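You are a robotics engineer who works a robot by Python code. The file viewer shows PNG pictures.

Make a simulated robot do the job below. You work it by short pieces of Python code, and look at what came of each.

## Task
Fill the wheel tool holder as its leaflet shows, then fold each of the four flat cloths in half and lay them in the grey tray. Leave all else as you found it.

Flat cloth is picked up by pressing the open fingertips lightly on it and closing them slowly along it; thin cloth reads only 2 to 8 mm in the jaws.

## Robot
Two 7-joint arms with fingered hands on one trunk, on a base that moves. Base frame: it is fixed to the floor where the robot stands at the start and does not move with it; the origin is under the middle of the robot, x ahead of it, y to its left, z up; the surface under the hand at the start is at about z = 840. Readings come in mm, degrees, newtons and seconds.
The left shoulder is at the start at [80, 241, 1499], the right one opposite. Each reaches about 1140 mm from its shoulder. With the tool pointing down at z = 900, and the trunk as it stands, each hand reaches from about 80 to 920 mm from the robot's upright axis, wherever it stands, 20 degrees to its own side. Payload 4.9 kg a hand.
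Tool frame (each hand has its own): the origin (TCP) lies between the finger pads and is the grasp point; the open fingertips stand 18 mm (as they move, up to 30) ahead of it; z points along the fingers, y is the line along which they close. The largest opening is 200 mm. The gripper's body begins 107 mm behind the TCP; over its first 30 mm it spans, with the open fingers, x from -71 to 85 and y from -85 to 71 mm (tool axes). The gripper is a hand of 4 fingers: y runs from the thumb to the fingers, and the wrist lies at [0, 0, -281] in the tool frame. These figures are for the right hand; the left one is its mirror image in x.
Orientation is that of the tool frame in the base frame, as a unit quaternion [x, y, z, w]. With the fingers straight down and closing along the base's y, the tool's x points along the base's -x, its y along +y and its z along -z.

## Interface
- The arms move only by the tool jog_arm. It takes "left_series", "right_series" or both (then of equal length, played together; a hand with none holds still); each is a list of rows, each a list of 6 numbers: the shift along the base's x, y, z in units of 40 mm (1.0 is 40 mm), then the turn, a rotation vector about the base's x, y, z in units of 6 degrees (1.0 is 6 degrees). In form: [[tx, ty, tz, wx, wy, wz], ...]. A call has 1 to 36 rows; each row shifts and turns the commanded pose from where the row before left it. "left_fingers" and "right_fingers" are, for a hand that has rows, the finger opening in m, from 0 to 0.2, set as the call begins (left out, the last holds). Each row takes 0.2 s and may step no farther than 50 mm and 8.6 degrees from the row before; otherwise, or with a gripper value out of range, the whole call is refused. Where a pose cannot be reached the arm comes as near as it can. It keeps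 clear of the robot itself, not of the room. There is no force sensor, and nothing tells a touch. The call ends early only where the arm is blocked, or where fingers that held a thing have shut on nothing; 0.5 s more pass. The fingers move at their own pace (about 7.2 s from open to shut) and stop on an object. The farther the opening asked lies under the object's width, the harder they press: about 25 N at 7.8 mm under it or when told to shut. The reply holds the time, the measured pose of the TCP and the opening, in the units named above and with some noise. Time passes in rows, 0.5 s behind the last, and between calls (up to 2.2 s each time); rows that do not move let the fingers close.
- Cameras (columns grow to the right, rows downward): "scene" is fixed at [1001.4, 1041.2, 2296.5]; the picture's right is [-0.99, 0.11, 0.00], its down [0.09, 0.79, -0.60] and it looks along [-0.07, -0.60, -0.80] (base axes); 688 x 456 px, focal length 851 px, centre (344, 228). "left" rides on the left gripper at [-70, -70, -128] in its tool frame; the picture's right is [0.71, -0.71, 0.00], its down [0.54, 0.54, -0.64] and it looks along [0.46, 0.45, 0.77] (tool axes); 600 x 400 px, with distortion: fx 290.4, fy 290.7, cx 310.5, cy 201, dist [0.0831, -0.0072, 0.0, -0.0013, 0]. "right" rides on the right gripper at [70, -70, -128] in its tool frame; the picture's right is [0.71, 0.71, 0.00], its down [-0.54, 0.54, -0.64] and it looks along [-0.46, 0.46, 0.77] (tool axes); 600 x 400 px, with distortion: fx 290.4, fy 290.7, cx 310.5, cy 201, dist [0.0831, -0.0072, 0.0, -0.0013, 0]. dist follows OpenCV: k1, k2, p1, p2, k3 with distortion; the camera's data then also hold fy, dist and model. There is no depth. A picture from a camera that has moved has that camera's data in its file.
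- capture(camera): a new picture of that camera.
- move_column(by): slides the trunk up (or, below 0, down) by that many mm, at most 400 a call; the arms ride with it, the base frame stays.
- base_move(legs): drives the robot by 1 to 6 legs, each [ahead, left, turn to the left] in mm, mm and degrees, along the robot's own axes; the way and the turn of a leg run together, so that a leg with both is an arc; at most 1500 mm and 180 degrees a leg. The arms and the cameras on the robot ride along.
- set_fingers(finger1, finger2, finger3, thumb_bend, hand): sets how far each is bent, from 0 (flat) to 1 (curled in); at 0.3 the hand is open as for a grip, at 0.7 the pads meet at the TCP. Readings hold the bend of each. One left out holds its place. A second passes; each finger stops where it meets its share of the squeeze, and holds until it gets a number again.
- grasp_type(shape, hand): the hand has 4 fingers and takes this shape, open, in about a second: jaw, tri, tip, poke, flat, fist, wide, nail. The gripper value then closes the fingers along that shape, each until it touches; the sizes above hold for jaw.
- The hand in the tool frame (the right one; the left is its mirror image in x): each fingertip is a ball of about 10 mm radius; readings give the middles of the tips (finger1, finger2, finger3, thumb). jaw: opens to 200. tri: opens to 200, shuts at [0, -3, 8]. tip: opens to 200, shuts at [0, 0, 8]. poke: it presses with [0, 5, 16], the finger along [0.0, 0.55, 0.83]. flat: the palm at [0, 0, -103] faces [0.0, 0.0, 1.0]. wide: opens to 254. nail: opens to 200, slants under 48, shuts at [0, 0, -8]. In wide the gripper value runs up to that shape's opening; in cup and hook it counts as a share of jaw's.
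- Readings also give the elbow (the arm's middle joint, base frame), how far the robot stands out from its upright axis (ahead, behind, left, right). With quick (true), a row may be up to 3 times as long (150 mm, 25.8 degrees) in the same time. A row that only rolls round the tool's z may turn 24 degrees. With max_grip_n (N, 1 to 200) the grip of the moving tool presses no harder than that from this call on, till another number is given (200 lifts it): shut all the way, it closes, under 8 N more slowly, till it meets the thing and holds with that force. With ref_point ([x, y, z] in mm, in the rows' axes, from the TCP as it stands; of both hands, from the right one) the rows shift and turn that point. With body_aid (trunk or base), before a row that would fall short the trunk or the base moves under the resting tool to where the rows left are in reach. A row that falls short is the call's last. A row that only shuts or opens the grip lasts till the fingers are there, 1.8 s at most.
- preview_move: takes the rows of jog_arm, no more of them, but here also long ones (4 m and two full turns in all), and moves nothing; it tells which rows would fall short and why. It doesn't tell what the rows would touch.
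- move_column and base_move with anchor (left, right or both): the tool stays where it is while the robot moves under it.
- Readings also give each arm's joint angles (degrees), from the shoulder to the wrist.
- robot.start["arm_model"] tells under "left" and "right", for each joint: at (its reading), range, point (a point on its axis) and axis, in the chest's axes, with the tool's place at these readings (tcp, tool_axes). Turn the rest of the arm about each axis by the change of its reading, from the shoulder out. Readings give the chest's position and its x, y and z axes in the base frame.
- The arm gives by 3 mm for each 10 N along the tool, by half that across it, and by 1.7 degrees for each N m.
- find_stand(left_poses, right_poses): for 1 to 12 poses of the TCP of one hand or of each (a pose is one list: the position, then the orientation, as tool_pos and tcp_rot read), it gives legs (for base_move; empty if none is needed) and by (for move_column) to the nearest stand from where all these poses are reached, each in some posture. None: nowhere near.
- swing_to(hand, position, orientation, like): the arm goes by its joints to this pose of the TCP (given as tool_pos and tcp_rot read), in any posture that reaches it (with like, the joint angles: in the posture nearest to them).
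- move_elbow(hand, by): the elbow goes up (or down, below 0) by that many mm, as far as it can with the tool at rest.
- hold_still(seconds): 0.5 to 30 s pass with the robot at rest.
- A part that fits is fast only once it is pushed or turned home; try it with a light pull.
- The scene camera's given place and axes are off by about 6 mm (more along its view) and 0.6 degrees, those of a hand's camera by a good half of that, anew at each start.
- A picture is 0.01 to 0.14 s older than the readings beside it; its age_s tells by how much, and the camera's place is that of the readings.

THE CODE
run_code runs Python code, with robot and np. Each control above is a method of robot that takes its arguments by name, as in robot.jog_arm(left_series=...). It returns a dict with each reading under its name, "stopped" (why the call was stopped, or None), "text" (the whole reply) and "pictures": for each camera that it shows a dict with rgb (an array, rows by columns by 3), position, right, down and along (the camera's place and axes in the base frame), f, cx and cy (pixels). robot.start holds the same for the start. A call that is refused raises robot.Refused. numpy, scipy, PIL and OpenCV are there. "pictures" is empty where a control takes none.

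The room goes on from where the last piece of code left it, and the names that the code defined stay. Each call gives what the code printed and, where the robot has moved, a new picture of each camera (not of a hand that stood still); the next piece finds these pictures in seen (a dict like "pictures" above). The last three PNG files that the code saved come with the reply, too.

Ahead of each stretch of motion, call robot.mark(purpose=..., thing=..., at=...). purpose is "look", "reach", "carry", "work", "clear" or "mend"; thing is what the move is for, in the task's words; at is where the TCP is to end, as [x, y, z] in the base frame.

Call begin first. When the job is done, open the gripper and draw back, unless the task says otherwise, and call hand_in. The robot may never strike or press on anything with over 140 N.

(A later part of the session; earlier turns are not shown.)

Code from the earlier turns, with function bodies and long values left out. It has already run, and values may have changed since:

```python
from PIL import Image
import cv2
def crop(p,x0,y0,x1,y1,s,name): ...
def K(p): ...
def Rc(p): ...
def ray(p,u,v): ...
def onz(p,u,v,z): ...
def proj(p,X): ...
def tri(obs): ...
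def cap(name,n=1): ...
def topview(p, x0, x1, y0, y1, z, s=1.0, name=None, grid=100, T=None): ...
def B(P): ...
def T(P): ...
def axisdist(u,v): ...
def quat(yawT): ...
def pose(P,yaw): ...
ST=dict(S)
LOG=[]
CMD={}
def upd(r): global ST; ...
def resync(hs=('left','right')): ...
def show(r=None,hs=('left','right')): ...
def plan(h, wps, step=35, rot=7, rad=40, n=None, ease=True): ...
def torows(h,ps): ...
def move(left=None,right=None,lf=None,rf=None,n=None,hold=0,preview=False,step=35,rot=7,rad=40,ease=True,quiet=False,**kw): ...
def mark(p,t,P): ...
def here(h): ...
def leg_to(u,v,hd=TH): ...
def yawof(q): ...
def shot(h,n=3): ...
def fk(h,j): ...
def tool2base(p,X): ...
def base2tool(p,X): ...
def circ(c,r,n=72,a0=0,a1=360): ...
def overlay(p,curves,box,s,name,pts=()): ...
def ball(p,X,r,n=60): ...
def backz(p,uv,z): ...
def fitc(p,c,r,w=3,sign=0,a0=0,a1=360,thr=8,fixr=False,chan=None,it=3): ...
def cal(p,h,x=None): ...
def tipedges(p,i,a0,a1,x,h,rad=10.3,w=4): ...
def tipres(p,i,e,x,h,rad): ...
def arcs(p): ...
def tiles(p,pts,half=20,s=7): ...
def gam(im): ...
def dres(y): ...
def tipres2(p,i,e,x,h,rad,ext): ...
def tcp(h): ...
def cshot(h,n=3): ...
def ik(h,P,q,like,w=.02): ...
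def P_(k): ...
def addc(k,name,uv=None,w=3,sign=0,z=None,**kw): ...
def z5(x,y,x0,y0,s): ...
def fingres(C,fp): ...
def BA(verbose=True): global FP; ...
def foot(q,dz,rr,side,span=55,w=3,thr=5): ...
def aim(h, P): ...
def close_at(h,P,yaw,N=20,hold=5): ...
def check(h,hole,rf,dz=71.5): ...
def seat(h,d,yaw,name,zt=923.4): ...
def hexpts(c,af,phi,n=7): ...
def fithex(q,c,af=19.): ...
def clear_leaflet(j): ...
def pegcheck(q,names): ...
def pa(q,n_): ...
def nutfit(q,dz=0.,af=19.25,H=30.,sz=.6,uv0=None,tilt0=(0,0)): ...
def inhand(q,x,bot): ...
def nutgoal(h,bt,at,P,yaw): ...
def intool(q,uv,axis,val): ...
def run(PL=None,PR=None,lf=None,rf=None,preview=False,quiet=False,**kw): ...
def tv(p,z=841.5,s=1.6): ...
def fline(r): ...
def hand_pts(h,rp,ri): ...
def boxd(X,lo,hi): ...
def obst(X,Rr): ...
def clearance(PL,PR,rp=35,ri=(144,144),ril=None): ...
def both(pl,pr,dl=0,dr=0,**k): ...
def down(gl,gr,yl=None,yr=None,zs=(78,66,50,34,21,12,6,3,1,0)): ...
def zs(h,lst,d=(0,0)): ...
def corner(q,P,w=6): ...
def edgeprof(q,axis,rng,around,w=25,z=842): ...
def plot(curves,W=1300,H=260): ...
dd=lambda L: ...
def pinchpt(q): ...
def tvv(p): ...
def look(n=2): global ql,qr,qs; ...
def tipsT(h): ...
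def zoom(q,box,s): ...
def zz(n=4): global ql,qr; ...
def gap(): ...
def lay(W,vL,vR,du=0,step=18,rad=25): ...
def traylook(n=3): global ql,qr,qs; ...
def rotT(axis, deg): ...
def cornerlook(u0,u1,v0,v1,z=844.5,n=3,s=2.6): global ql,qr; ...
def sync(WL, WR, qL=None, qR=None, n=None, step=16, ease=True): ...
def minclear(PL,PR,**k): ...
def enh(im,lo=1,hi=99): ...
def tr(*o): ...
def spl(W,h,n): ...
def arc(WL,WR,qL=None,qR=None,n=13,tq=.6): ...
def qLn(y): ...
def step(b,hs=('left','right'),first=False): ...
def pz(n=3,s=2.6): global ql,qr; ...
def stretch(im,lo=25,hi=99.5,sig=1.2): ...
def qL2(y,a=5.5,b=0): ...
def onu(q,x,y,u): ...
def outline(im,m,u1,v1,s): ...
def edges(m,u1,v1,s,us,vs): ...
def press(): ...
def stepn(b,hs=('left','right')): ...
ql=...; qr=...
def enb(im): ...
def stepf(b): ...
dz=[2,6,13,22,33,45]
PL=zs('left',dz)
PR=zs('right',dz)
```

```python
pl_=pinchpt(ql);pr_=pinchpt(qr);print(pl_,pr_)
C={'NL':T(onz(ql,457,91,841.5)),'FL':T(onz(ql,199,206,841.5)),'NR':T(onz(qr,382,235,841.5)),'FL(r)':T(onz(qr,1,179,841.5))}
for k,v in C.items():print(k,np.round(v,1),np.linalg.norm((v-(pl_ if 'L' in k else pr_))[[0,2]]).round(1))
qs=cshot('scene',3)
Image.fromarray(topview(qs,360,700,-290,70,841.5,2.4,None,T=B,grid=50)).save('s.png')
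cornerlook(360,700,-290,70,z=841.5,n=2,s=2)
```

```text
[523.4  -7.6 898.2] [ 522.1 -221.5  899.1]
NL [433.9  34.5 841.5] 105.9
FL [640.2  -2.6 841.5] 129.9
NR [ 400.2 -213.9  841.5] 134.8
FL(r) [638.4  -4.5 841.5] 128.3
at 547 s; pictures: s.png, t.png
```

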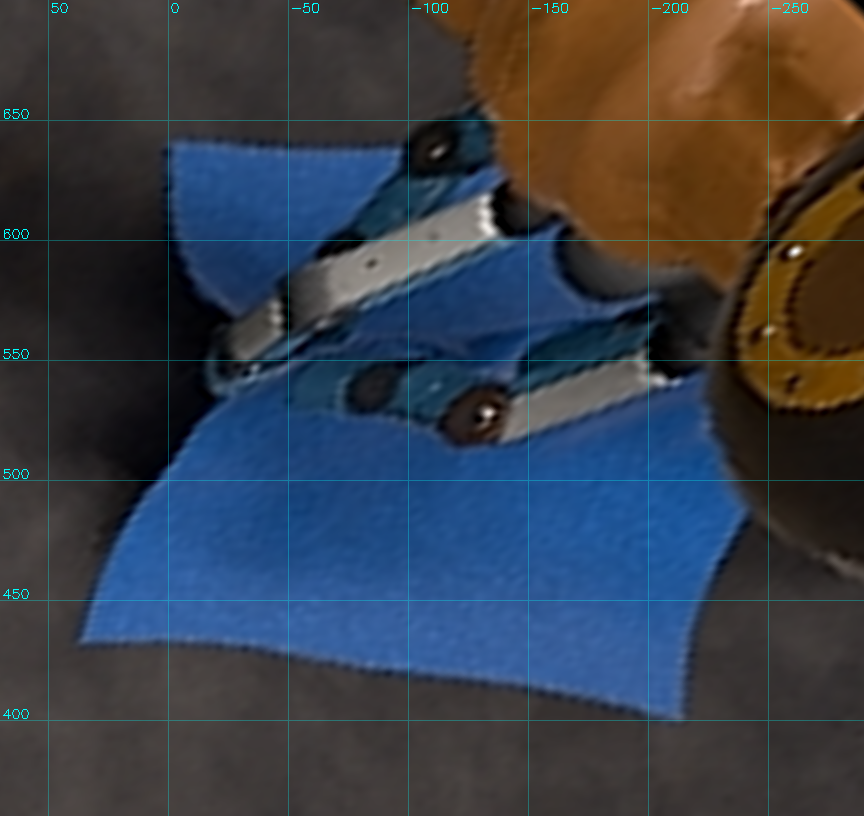

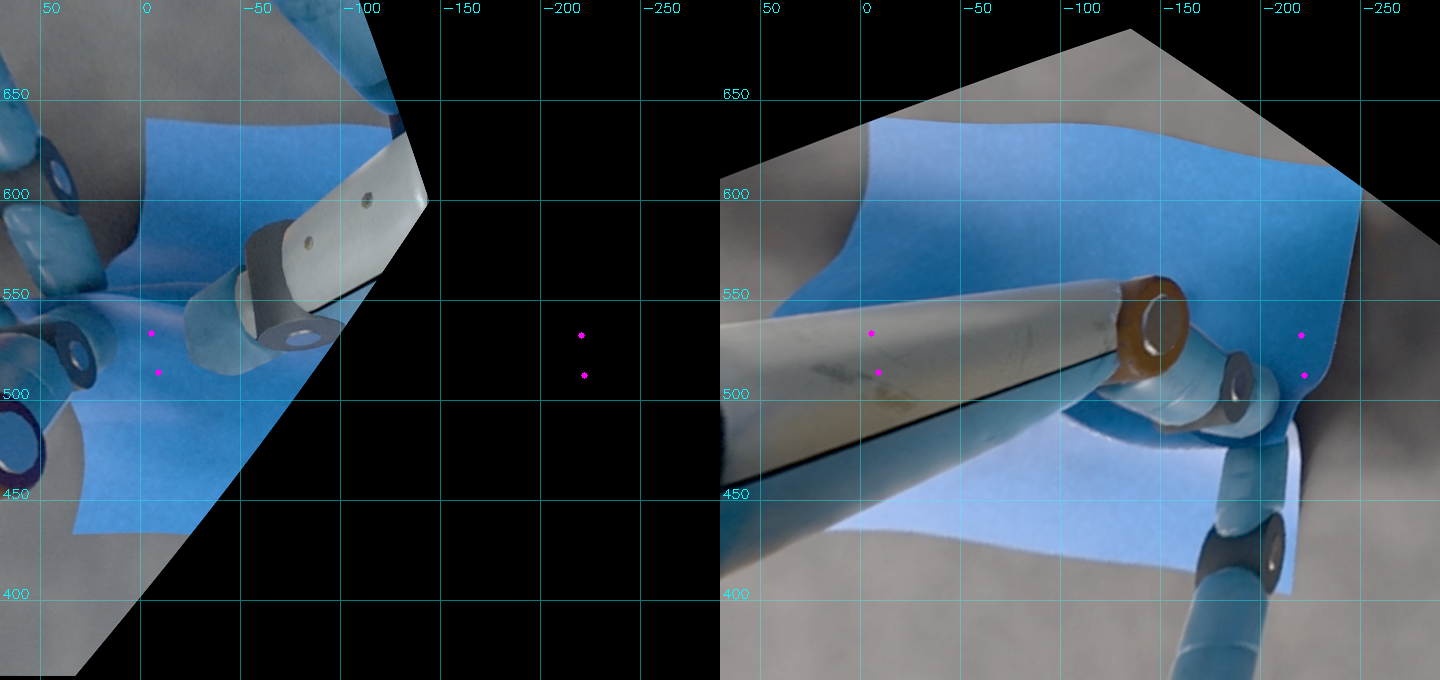

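```python
l0=here('left').copy();r0=here('right').copy();print(l0,r0)
mark('mend','blue cloth',[r0[0]+14,r0[1],861.5])
prof=[(1.5,-4),(5.5,-13),(9.5,-24),(12,-33),(13.5,-39.5),(14,-42.5)]
PL=[(B(l0+[du*1.1,0,dz*.92]),CMD['left'][1]) for du,dz in prof];PR=[(B(r0+[du,0,dz]),CMD['right'][1]) for du,dz in prof]
print(minclear(PL,PR,rp=15,ril=(33,150)))
run(PL,PR,quiet=True);print(gap(),press(),tipsT('left')[[3,1]].tolist(),tipsT('right')[[1,3]].tolist())
cornerlook(360,700,-290,70,z=841.5,n=3,s=2)
Image.fromarray(np.hstack([gam(ql['rgb']),gam(qr['rgb'])])).save('s.png')
```

```text
[522.5  -7.5 903.2] [ 528. -222.  904.]
{'hands': (3, 0)}
3
[20.0, 19.0] [0.5, -0.3] [[531.1, -9.1, 857.9], [550.7, -5.6, 859.4]] [[526.1, -221.5, 854.0], [544.6, -219.2, 857.1]]
at 549 s; pictures: scene, right, left, t.png, s.png
```

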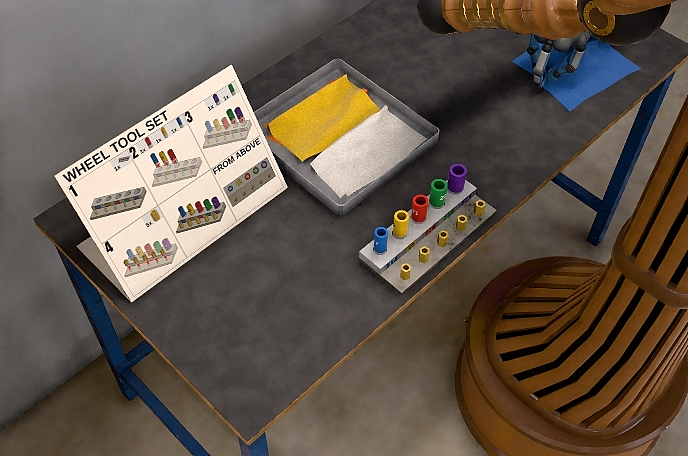

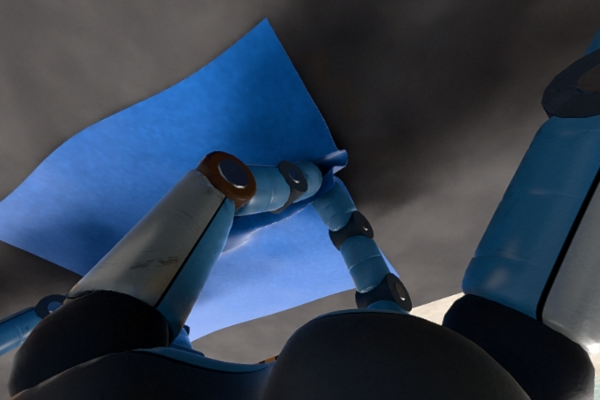

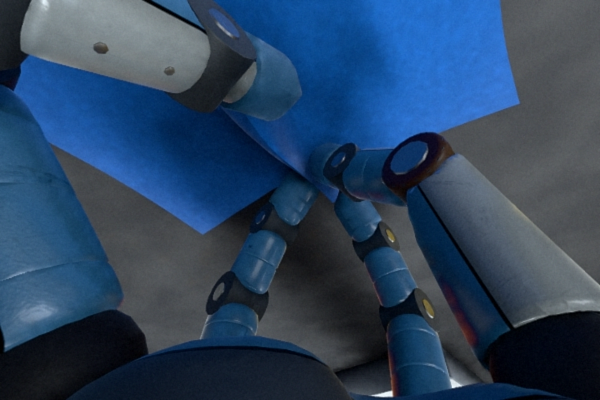

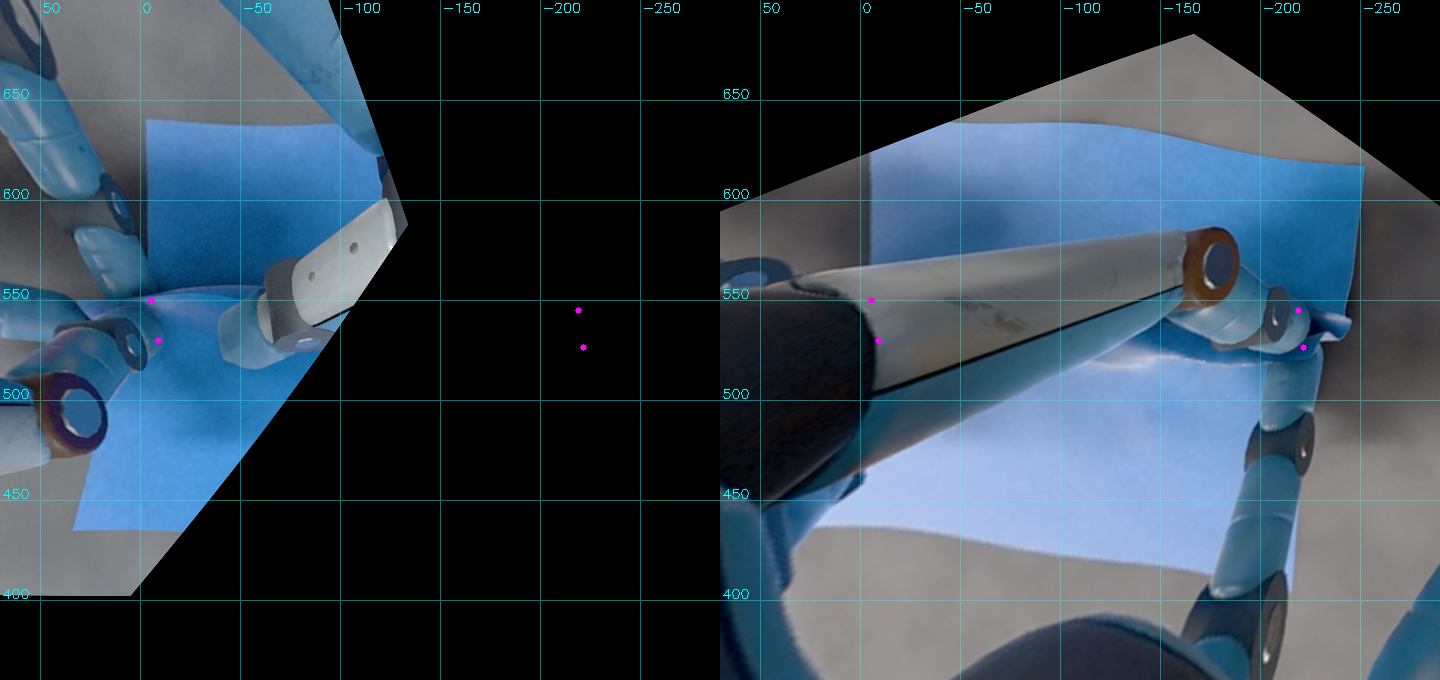

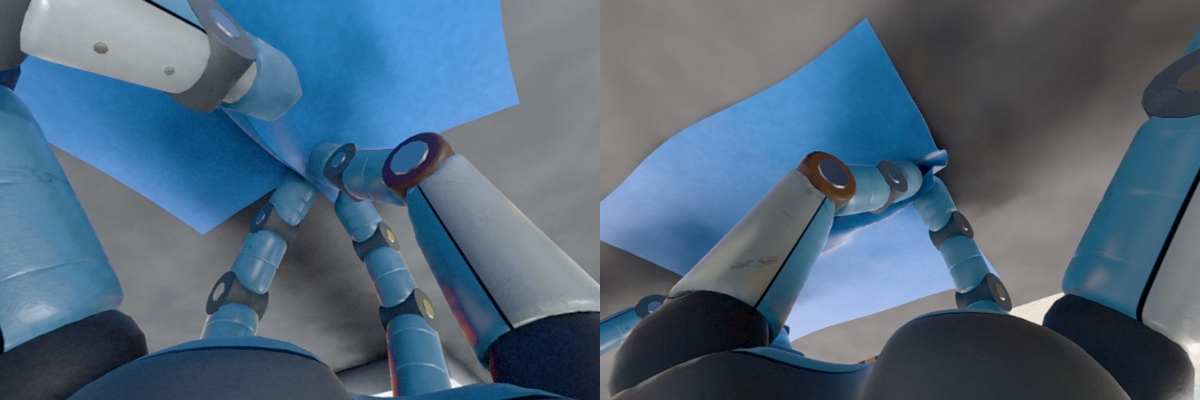

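```python
qr=cshot('right',5)
Image.fromarray(np.hstack([zoom(qr,(260,110,380,230),7),enb(np.array(Image.fromarray(qr['rgb']).crop((260,110,380,230)).resize((840,840),Image.LANCZOS)))])).save('a.png')
print(T(np.array(qr['position'])),ST['right_bend'],ST['right_fingertips'])
def onv(q,x,y,v):
    o=T(np.array(q['position']));r=T(np.array(q['position'])+ray(q,x,y))-o
    return np.round(o+r*(v-o[1])/r[1],1)
for px in[(346,151),(347,165),(337,150),(331,170),(322,185)]:
    print(px,[onv(qr,*px,v).tolist() for v in(-236,-240,-244)])
```

```text
[ 623.9 -281.7  996. ] [0.0, 0.68, 0.0, 0.72] [[153.2, 0.1, -19.8], [-0.5, 15.7, 7.3], [-153.6, 0.2, -20.7], [0.0, -3.0, 4.1]]
(346, 151) [[516.6, -236.0, 801.5], [526.0, -240.0, 818.5], [535.4, -244.0, 835.5]]
(347, 165) [[519.3, -236.0, 824.2], [528.5, -240.0, 839.2], [537.6, -244.0, 854.3]]
(337, 150) [[531.6, -236.0, 820.7], [539.6, -240.0, 836.0], [547.7, -244.0, 851.3]]
(331, 170) [[542.6, -236.0, 858.2], [549.7, -240.0, 870.2], [556.8, -244.0, 882.3]]
(322, 185) [[552.8, -236.0, 883.3], [559.0, -240.0, 893.2], [565.2, -244.0, 903.0]]
at 549 s; pictures: a.png
```

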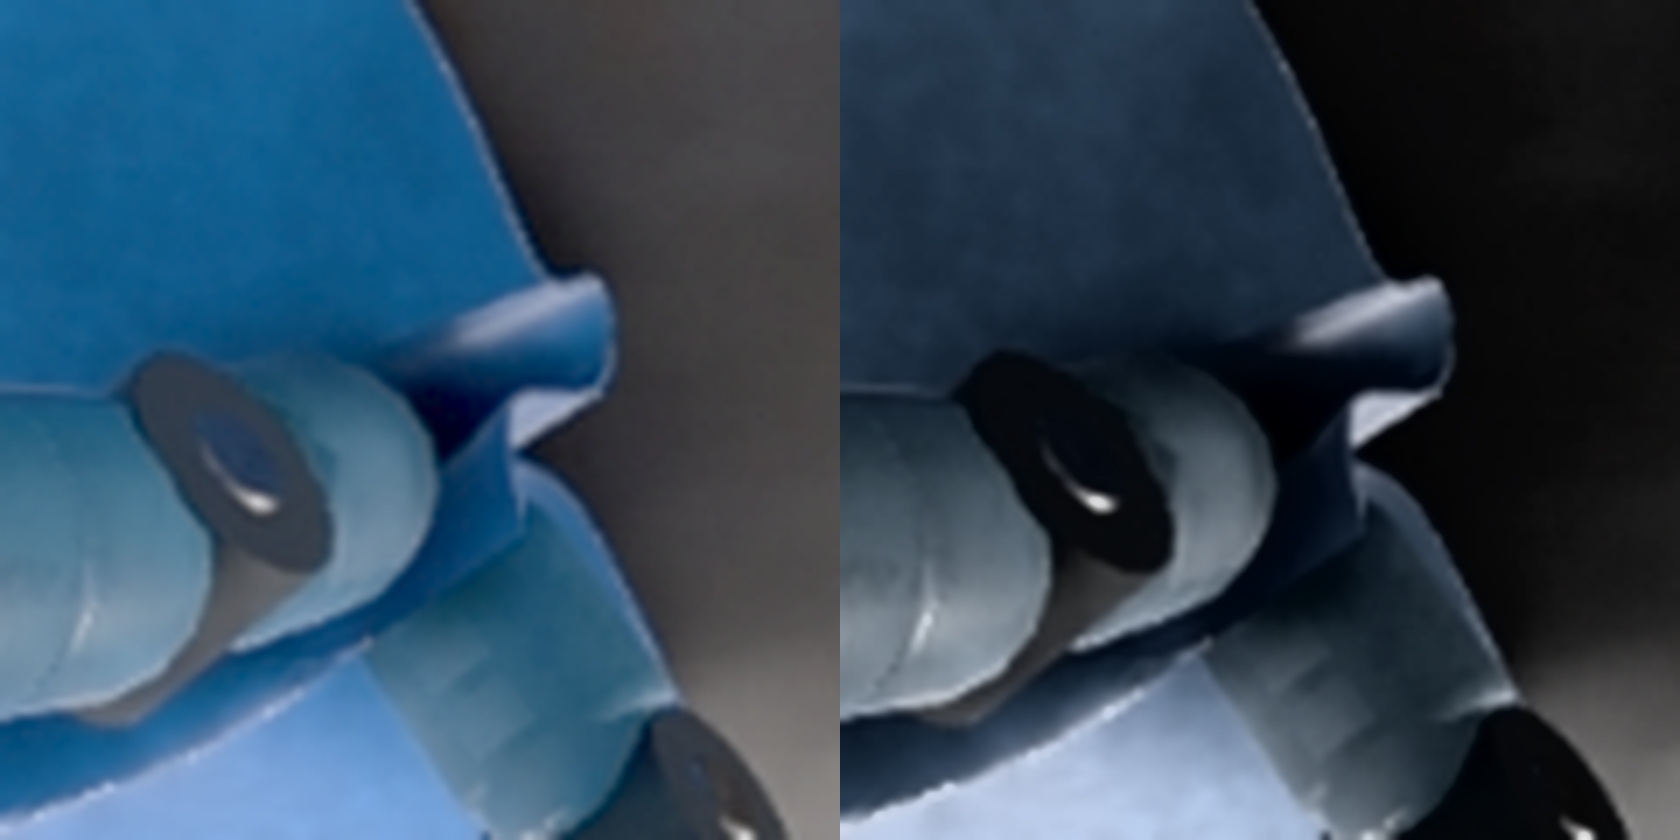

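```python
upd(robot.set_fingers(finger2=.58,thumb_bend=.71,hand='right'))
print(gap(),press(),tipsT('right')[[1,3]].tolist(),ST['right_fingertips'],ST['right_bend'])
qr=cshot('right',4)
Image.fromarray(np.hstack([zoom(qr,(240,100,400,260),5),enb(np.array(Image.fromarray(qr['rgb']).crop((240,100,400,260)).resize((800,800),Image.LANCZOS)))])).save('a.png')
```

```text
[20.0, 38.8] [0.9, 0.1] [[511.0, -223.9, 854.8], [549.3, -218.0, 854.2]] [[153.2, 0.1, -19.8], [-0.3, 30.7, 6.9], [-153.6, 0.2, -20.7], [-0.5, -8.1, 7.4]] [0.0, 0.62, 0.0, 0.71]
at 550 s; pictures: scene, a.png
```

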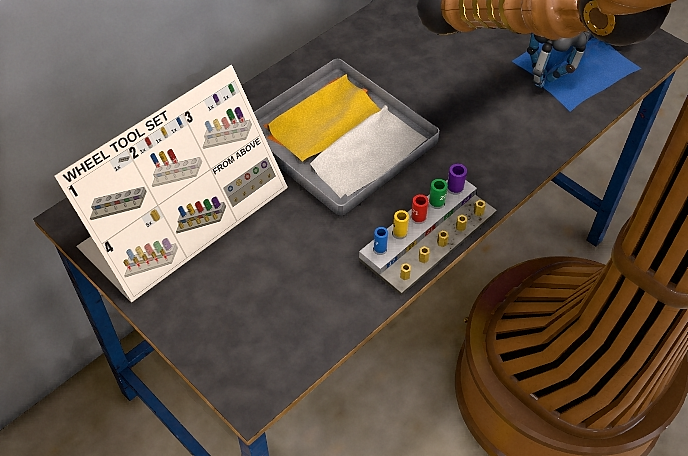

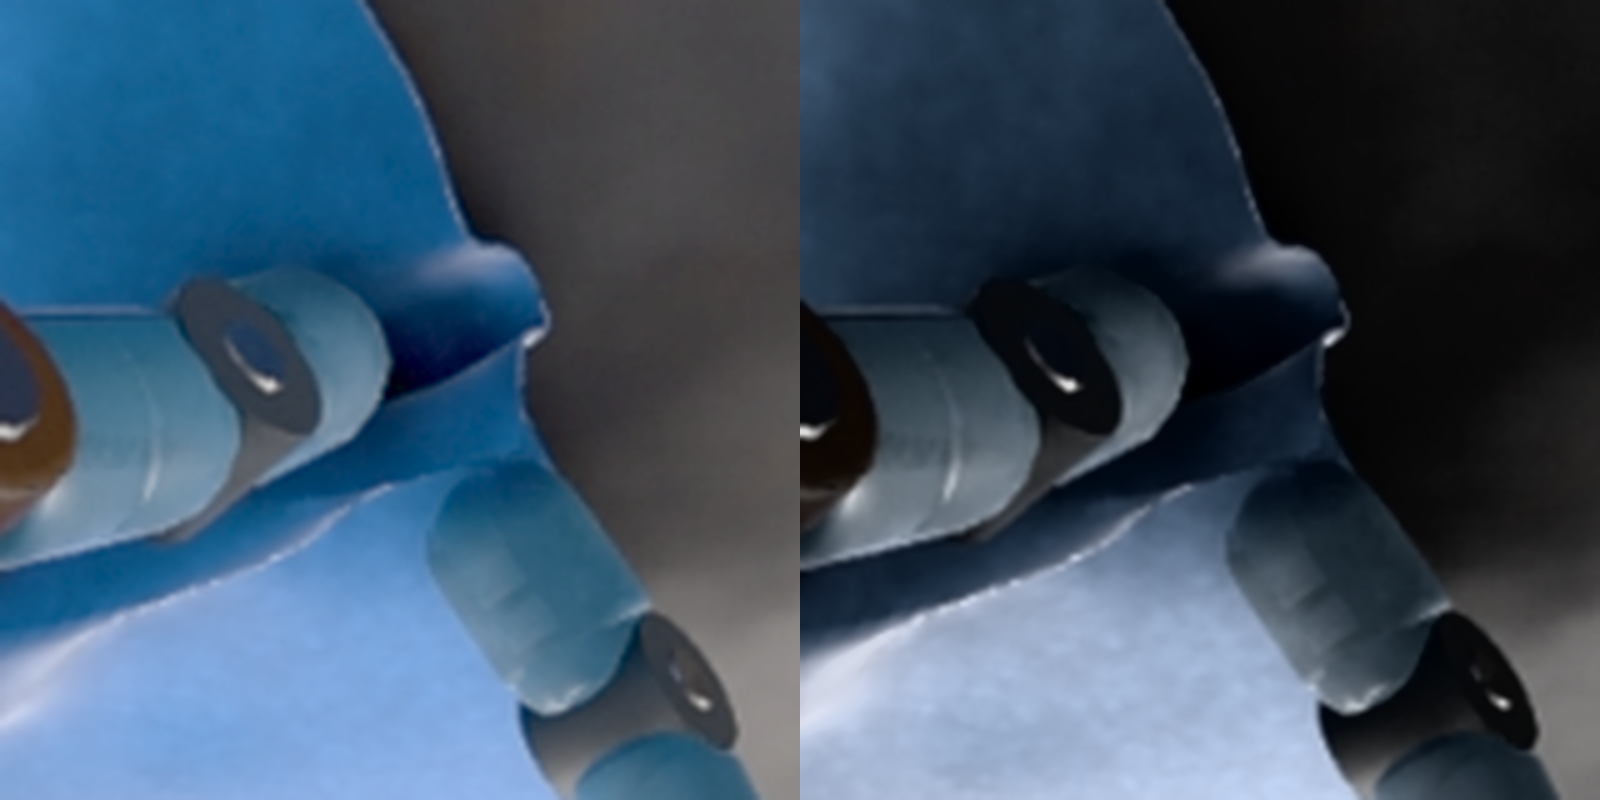

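```python
r0=here('right').copy();q0=quat(98.5)
rows=[(0,0,861.0,.3),(-2,1,860.4,.7),(-7,3.5,859.9,1.5),(-13,6.5,859.3,2.4),(-18,9,858.9,3)]
PR=[(B(np.array([r0[0]+a,r0[1]+b,z])),rotT([0,1,0],t)*q0) for a,b,z,t in rows]
print(minclear([CMD['left']]*len(PR),PR,rp=25,ril=(33,150)))
run(None,PR,quiet=True)
def rz():
    global qr
    print(gap(),press(),tipsT('right')[[1,3]].tolist(),np.array(ST['right_fingertips'])[[1,3]].tolist(),ST['right_bend'])
    qr=cshot('right',4)
    Image.fromarray(np.hstack([zoom(qr,(240,100,400,260),5),enb(np.array(Image.fromarray(qr['rgb']).crop((240,100,400,260)).resize((800,800),Image.LANCZOS)))])).save('a.png')
rz();cornerlook(360,700,-290,70,z=841.5,n=3,s=2)
```

```text
{'hands': (4, 0)}
4
[20.0, 50.1] [1.0, -0.1] [[481.1, -216.4, 852.3], [530.7, -209.4, 851.0]] [[-0.8, 42.0, 8.7], [-0.5, -8.1, 7.4]] [0.0, 0.57, 0.0, 0.71]
at 552 s; pictures: scene, right, a.png, t.png
```

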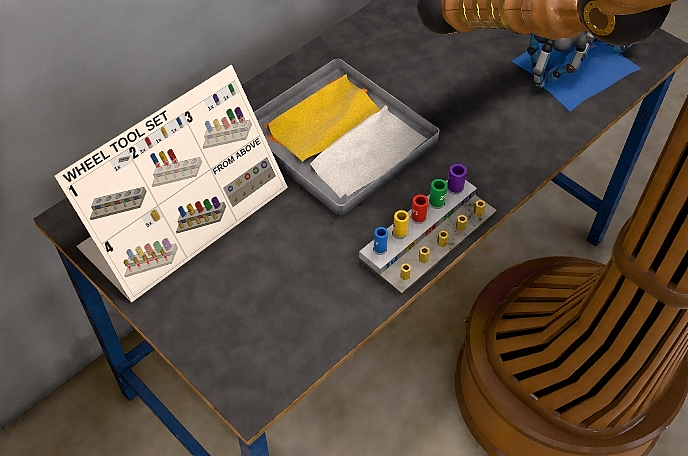

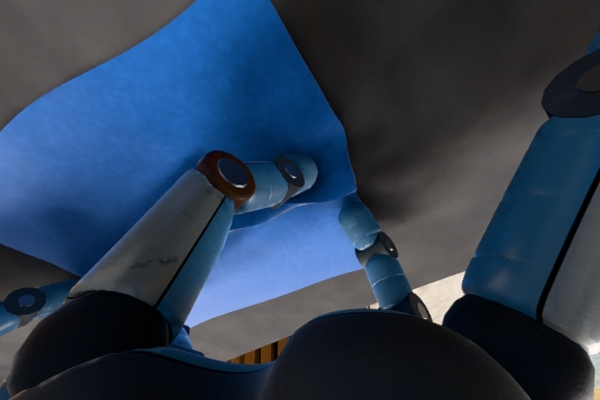

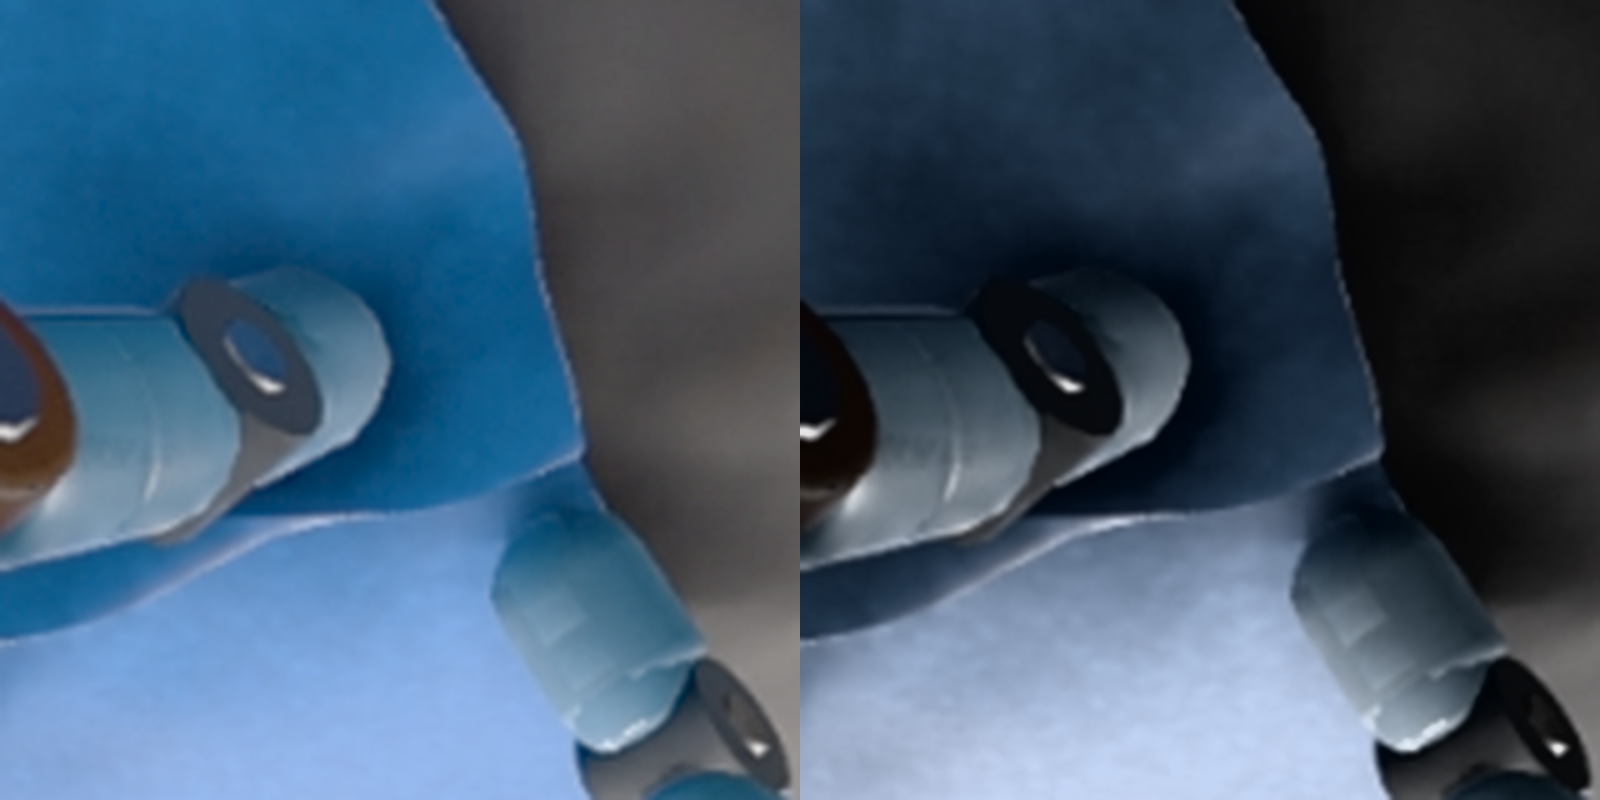

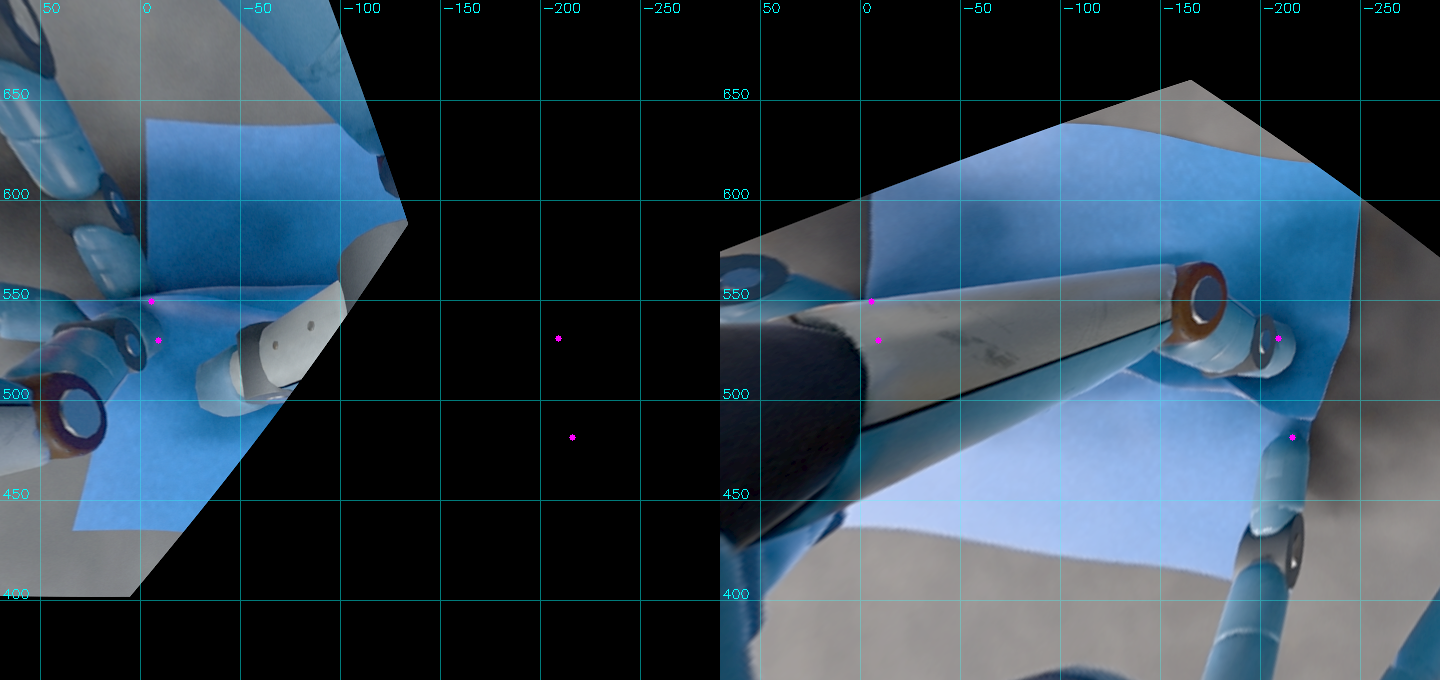

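```python
p0=robot.start['pictures']['scene']
try: q0s=cal(p0,'scene')
except Exception as e: print(e);q0s=p0
Image.fromarray(topview(q0s,330,730,-330,110,841.5,2,None,T=B,grid=50)).save('s.png')
rl=[x for x in LOG if x[0]=='right'][-3:]
print(len(LOG),[T(np.array(x[1]['position'])).round(1).tolist() for x in rl])
Image.fromarray(np.hstack([gam(ql['rgb']),gam(qr['rgb'])])).save('t.png')
Image.fromarray(enb(np.array(Image.fromarray(qr['rgb']).crop((150,40,450,340)).resize((1050,1050),Image.LANCZOS)))).save('a.png')
```

```text
3 [[630.8, 287.4, 1100.7], [621.5, -282.0, 999.3]]
at 552 s; pictures: s.png, t.png, a.png
```

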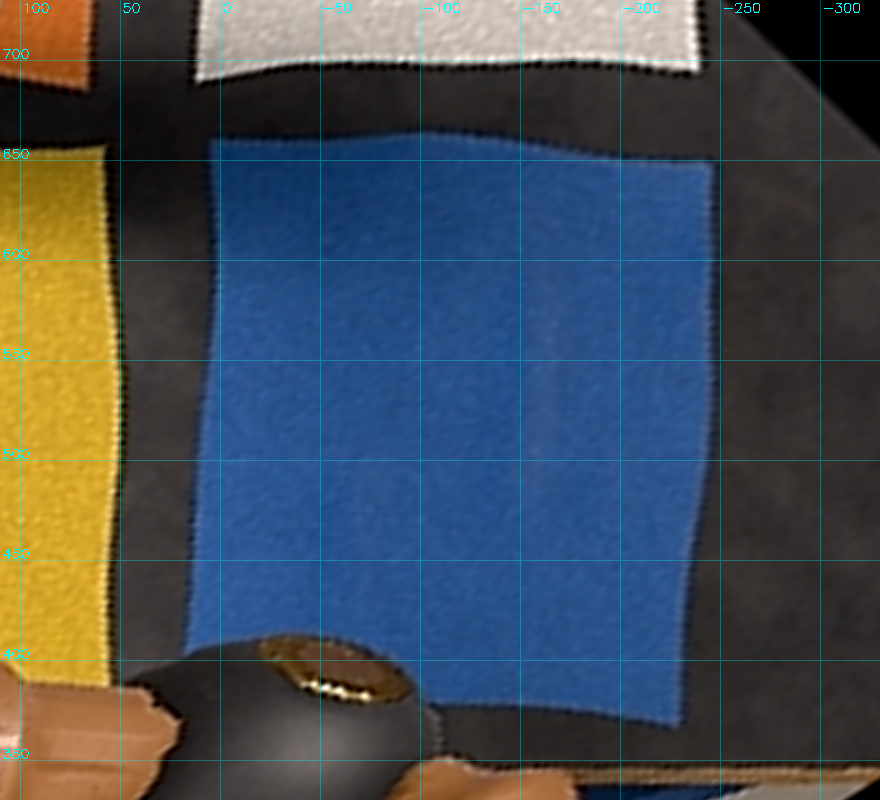

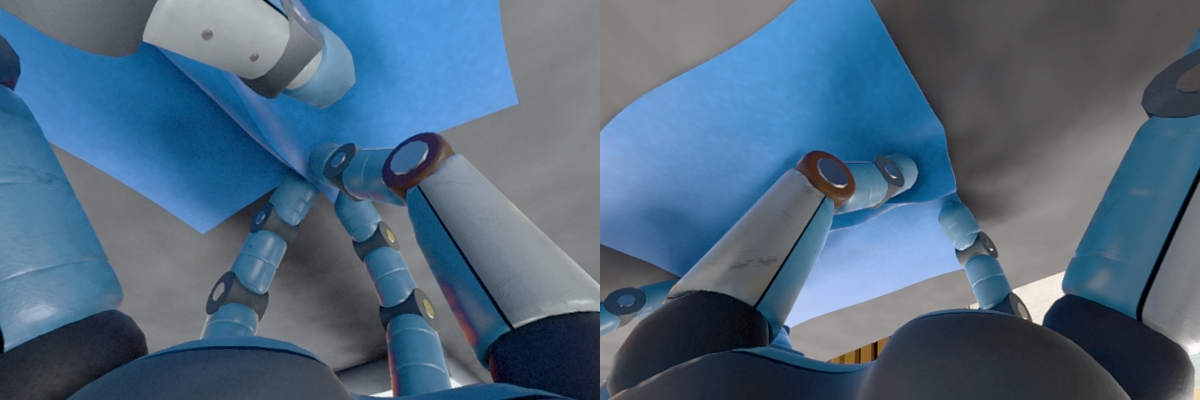

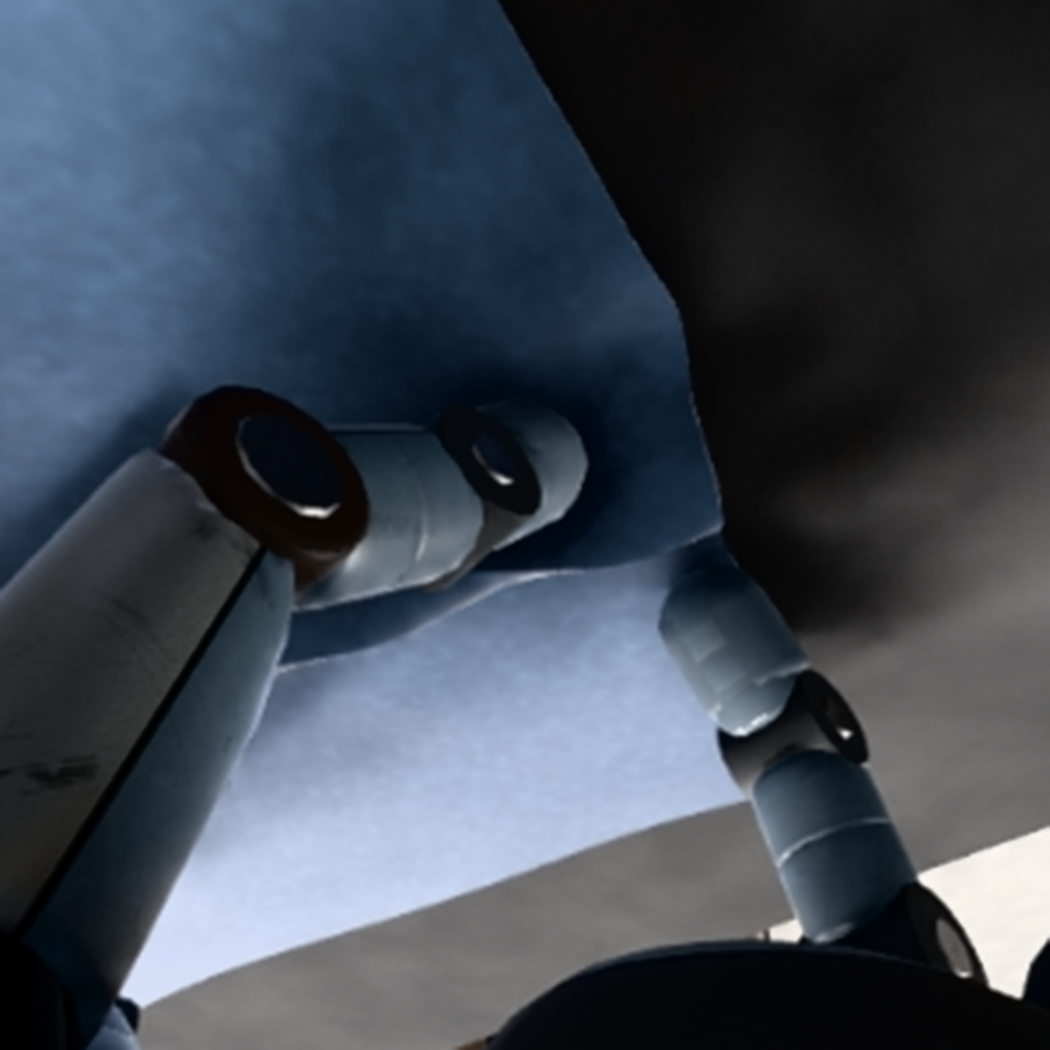

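```python
q3=rotT([0,1,0],3)*quat(98.5)
r0=here('right').copy();print(r0)
def thumbpos(P,q,r=24): return T(B(np.array(P,float))+q.apply([0,-r,7.6]))
def nearpos(P,q,r=31): return T(B(np.array(P,float))+q.apply([0,r,7.8]))
W=[(524,-212,864),(521,-211,871),(508,-208.5,875),(494,-206.5,873),(489,-205.6,868),(488.5,-205.5,864),
   (491,-205.8,863.3),(497,-206.4,861.3),(505,-207.2,859.5),(514,-208.1,859),(523,-209,859),(528.5,-209.6,859)]
for w in W: print(w,thumbpos(w,q3).round(1),nearpos(w,q3).round(1))
PR=[(B(np.array(w,float)),q3) for w in W]
print(minclear([CMD['left']]*len(PR),PR,rp=28,ril=(33,150)))
```

```text
[ 524.  -213.   858.9]
(524, -212, 864) [ 547.3 -208.5  855.2] [ 493.  -216.6  857.8]
(521, -211, 871) [ 544.3 -207.5  862.2] [ 490.  -215.6  864.8]
(508, -208.5, 875) [ 531.3 -205.   866.2] [ 477.  -213.1  868.8]
(494, -206.5, 873) [ 517.3 -203.   864.2] [ 463.  -211.1  866.8]
(489, -205.6, 868) [ 512.3 -202.1  859.2] [ 458.  -210.2  861.8]
(488.5, -205.5, 864) [ 511.8 -202.   855.2] [ 457.5 -210.1  857.8]
(491, -205.8, 863.3) [ 514.3 -202.3  854.5] [ 460.  -210.4  857.1]
(497, -206.4, 861.3) [ 520.3 -202.9  852.5] [ 466.  -211.   855.1]
(505, -207.2, 859.5) [ 528.3 -203.7  850.7] [ 474.  -211.8  853.3]
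(514, -208.1, 859) [ 537.3 -204.6  850.2] [ 483.  -212.7  852.8]
(523, -209, 859) [ 546.3 -205.5  850.2] [ 492.  -213.6  852.8]
(528.5, -209.6, 859) [ 551.8 -206.1  850.2] [ 497.5 -214.2  852.8]
{'hands': (6, 3)}
6
at 552 s; pictures: none, as the robot has not moved
```

```python
qs=cshot('scene',8)
im=np.array(Image.fromarray(qs['rgb']).crop((540,30,650,120)).resize((1320,1080),Image.LANCZOS));im=gam(im).copy()
def pp(P): 
    uv=proj(qs,B(np.array(P,float))[None])[0];return (int((uv[0]+.5-540)*12),int((uv[1]+.5-30)*12))
for h,c in((8,(255,0,0)),(20,(0,255,0)),(32,(255,255,0))):
    pts=[T(onz(qr,x,y,841.5+h)) for x,y in[(356.4,190),(340,199),(320,202.5),(300,205),(280,215),(260,223),(240,228)]]
    print(h,np.round(pts,0).tolist())
    for P in pts: cv2.circle(im,pp(P),4,c,-1)
for P in tipsT('right')[[1,3]]: cv2.circle(im,pp(P),6,(255,0,255),1)
Image.fromarray(im).save('s.png')
```

```text
8 [[497.0, -229.0, 850.0], [497.0, -217.0, 850.0], [503.0, -205.0, 850.0], [509.0, -193.0, 850.0], [510.0, -177.0, 850.0], [513.0, -161.0, 850.0], [518.0, -147.0, 850.0]]
20 [[507.0, -233.0, 862.0], [507.0, -222.0, 862.0], [512.0, -211.0, 862.0], [518.0, -200.0, 862.0], [519.0, -185.0, 862.0], [521.0, -171.0, 862.0], [526.0, -158.0, 862.0]]
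32 [[517.0, -237.0, 874.0], [517.0, -226.0, 874.0], [521.0, -216.0, 874.0], [527.0, -207.0, 874.0], [527.0, -193.0, 874.0], [530.0, -180.0, 874.0], [534.0, -169.0, 874.0]]
at 552 s; pictures: s.png
```

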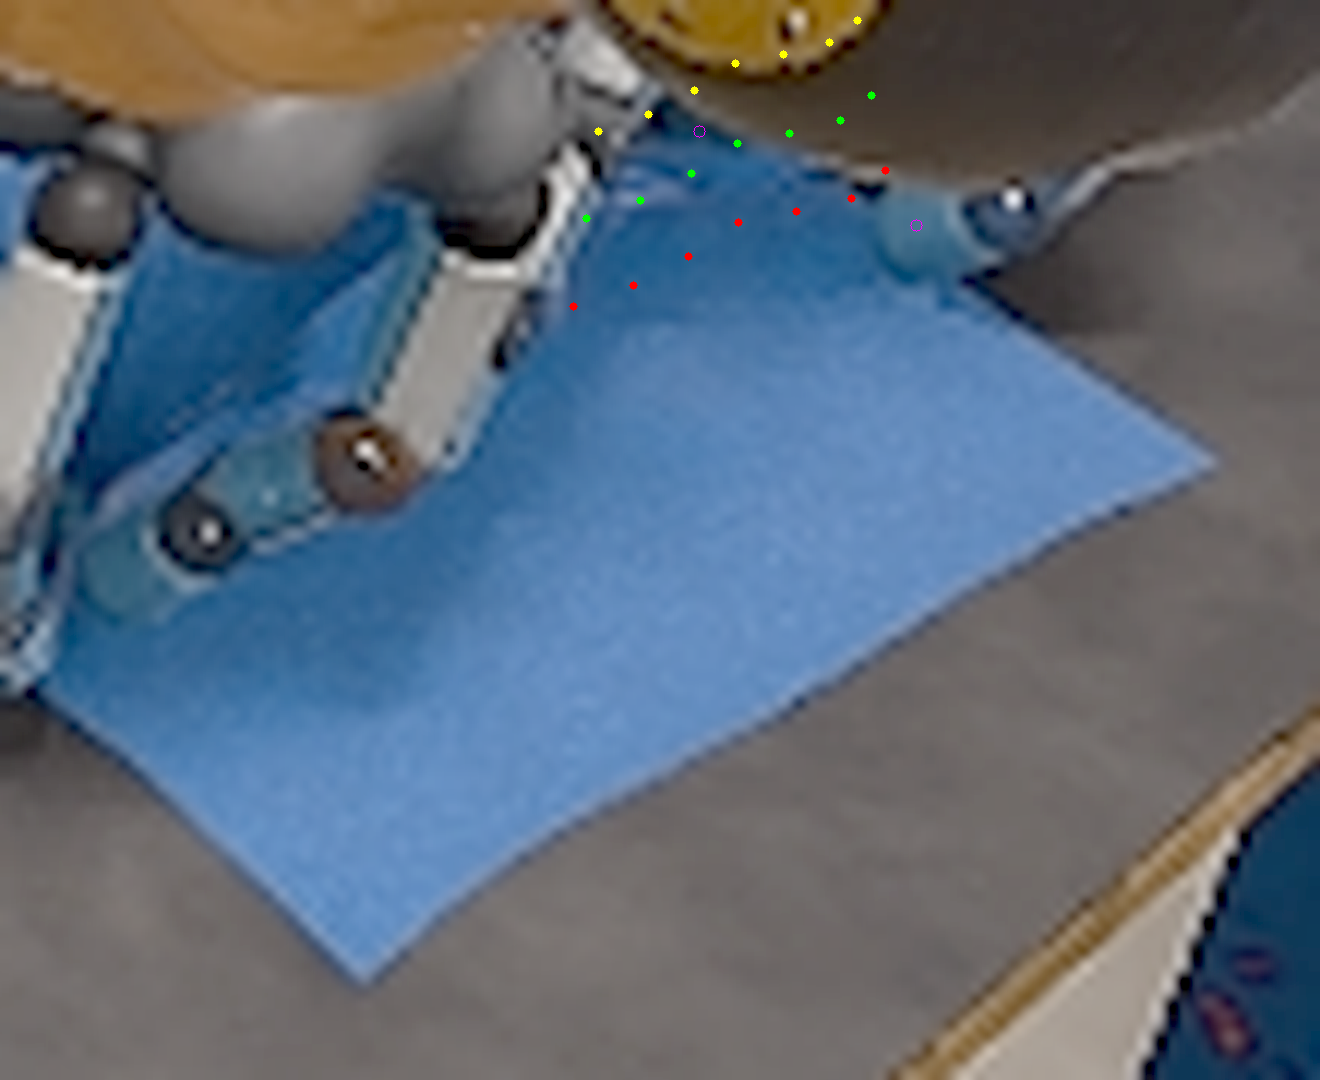

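```python
mark('reach','blue cloth',[524,-211.5,858.8])
PR=[(B(np.array([524,-212,859.1])),rotT([0,1,0],1.6)*quat(98.5)),(B(np.array([524,-211.5,858.8])),rotT([0,1,0],.2)*quat(98.5))]
run(None,PR,quiet=True);print(press(),tipsT('right')[[1,3]].tolist())
stepn(.61,('right',));rz()
```

```text
[1.1, 0.3] [[481.1, -214.7, 850.9], [530.8, -207.6, 851.6]]
0.61 [20.0, 34.7] [0.7, -0.3] [[531.3, -9.1, 858.1], [550.9, -5.6, 859.6]] [[497.5, -214.2, 851.8], [531.7, -207.9, 851.1]]
[20.0, 34.7] [0.7, -0.3] [[497.5, -214.2, 851.8], [531.7, -207.9, 851.1]] [[0.7, 26.6, 6.8], [-0.5, -8.1, 7.4]] [0.0, 0.64, 0.0, 0.71]
at 554 s; pictures: scene, a.png
```

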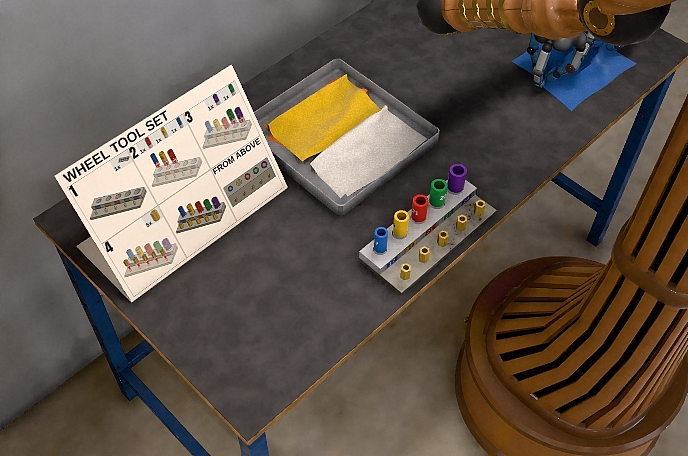

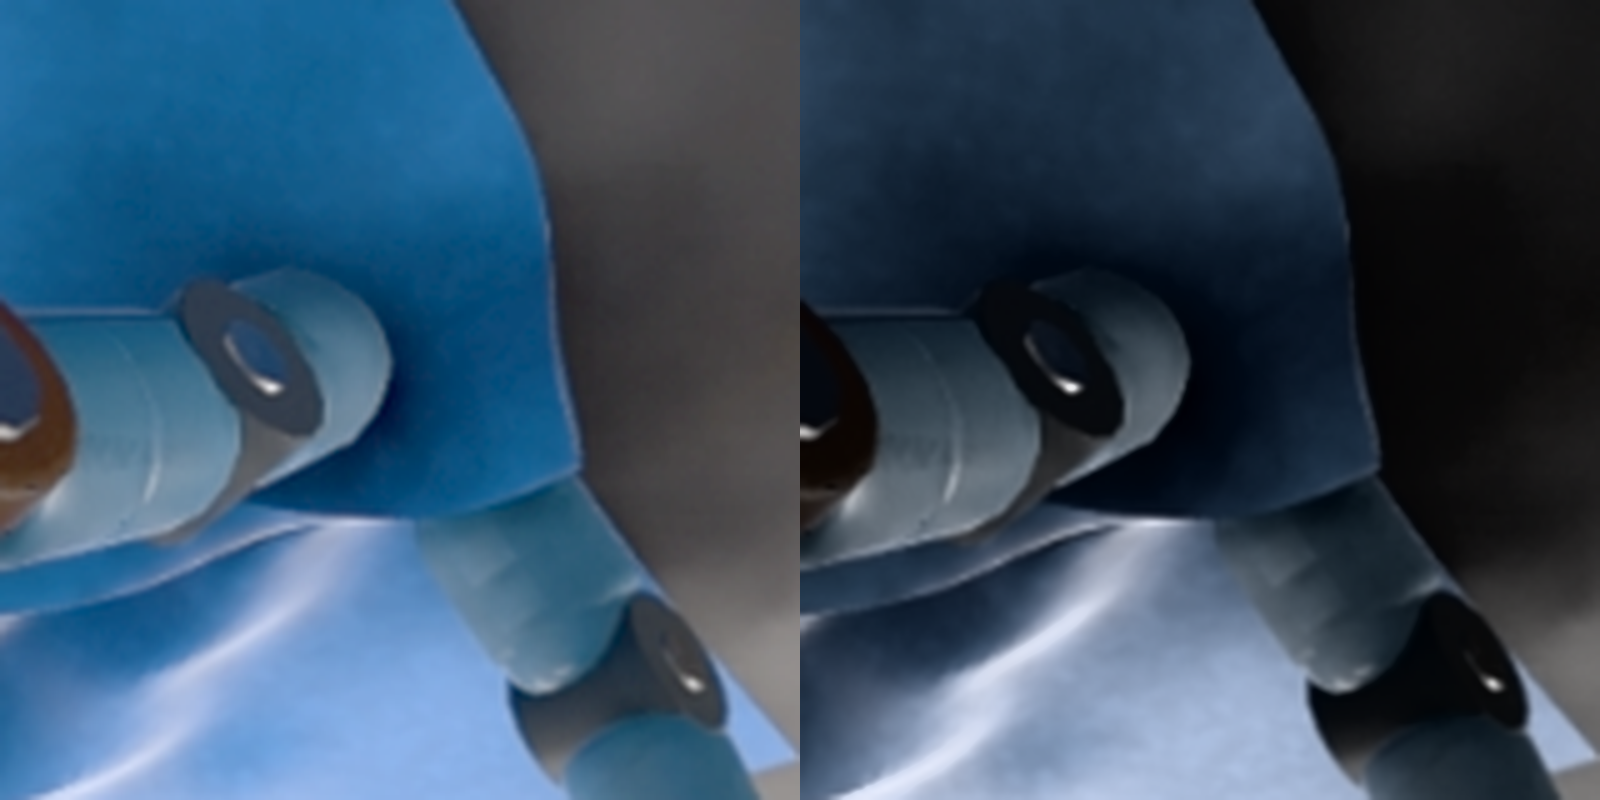

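```python
print('NR',T(onz(qr,240+797/5,100+760/5,841.5)).round(1))
run(None,[(B(np.array([524,-211.5,857.9])),rotT([0,1,0],-.6)*quat(98.5))],quiet=True)
stepn(.675,('right',));rz();cornerlook(360,700,-290,70,z=841.5,n=3,s=2)
```

```text
NR [ 419.2 -220.7  841.5]
0.675 [20.0, 23.9] [1.0, 0.9] [[530.9, -8.9, 858.4], [550.5, -5.4, 859.9]] [[508.1, -212.3, 850.5], [531.6, -208.0, 851.5]]
[20.0, 23.9] [1.0, 0.9] [[508.1, -212.3, 850.5], [531.6, -208.0, 851.5]] [[0.3, 15.8, 8.2], [-0.5, -8.1, 7.4]] [0.0, 0.68, 0.0, 0.71]
at 555 s; pictures: scene, a.png, t.png
```

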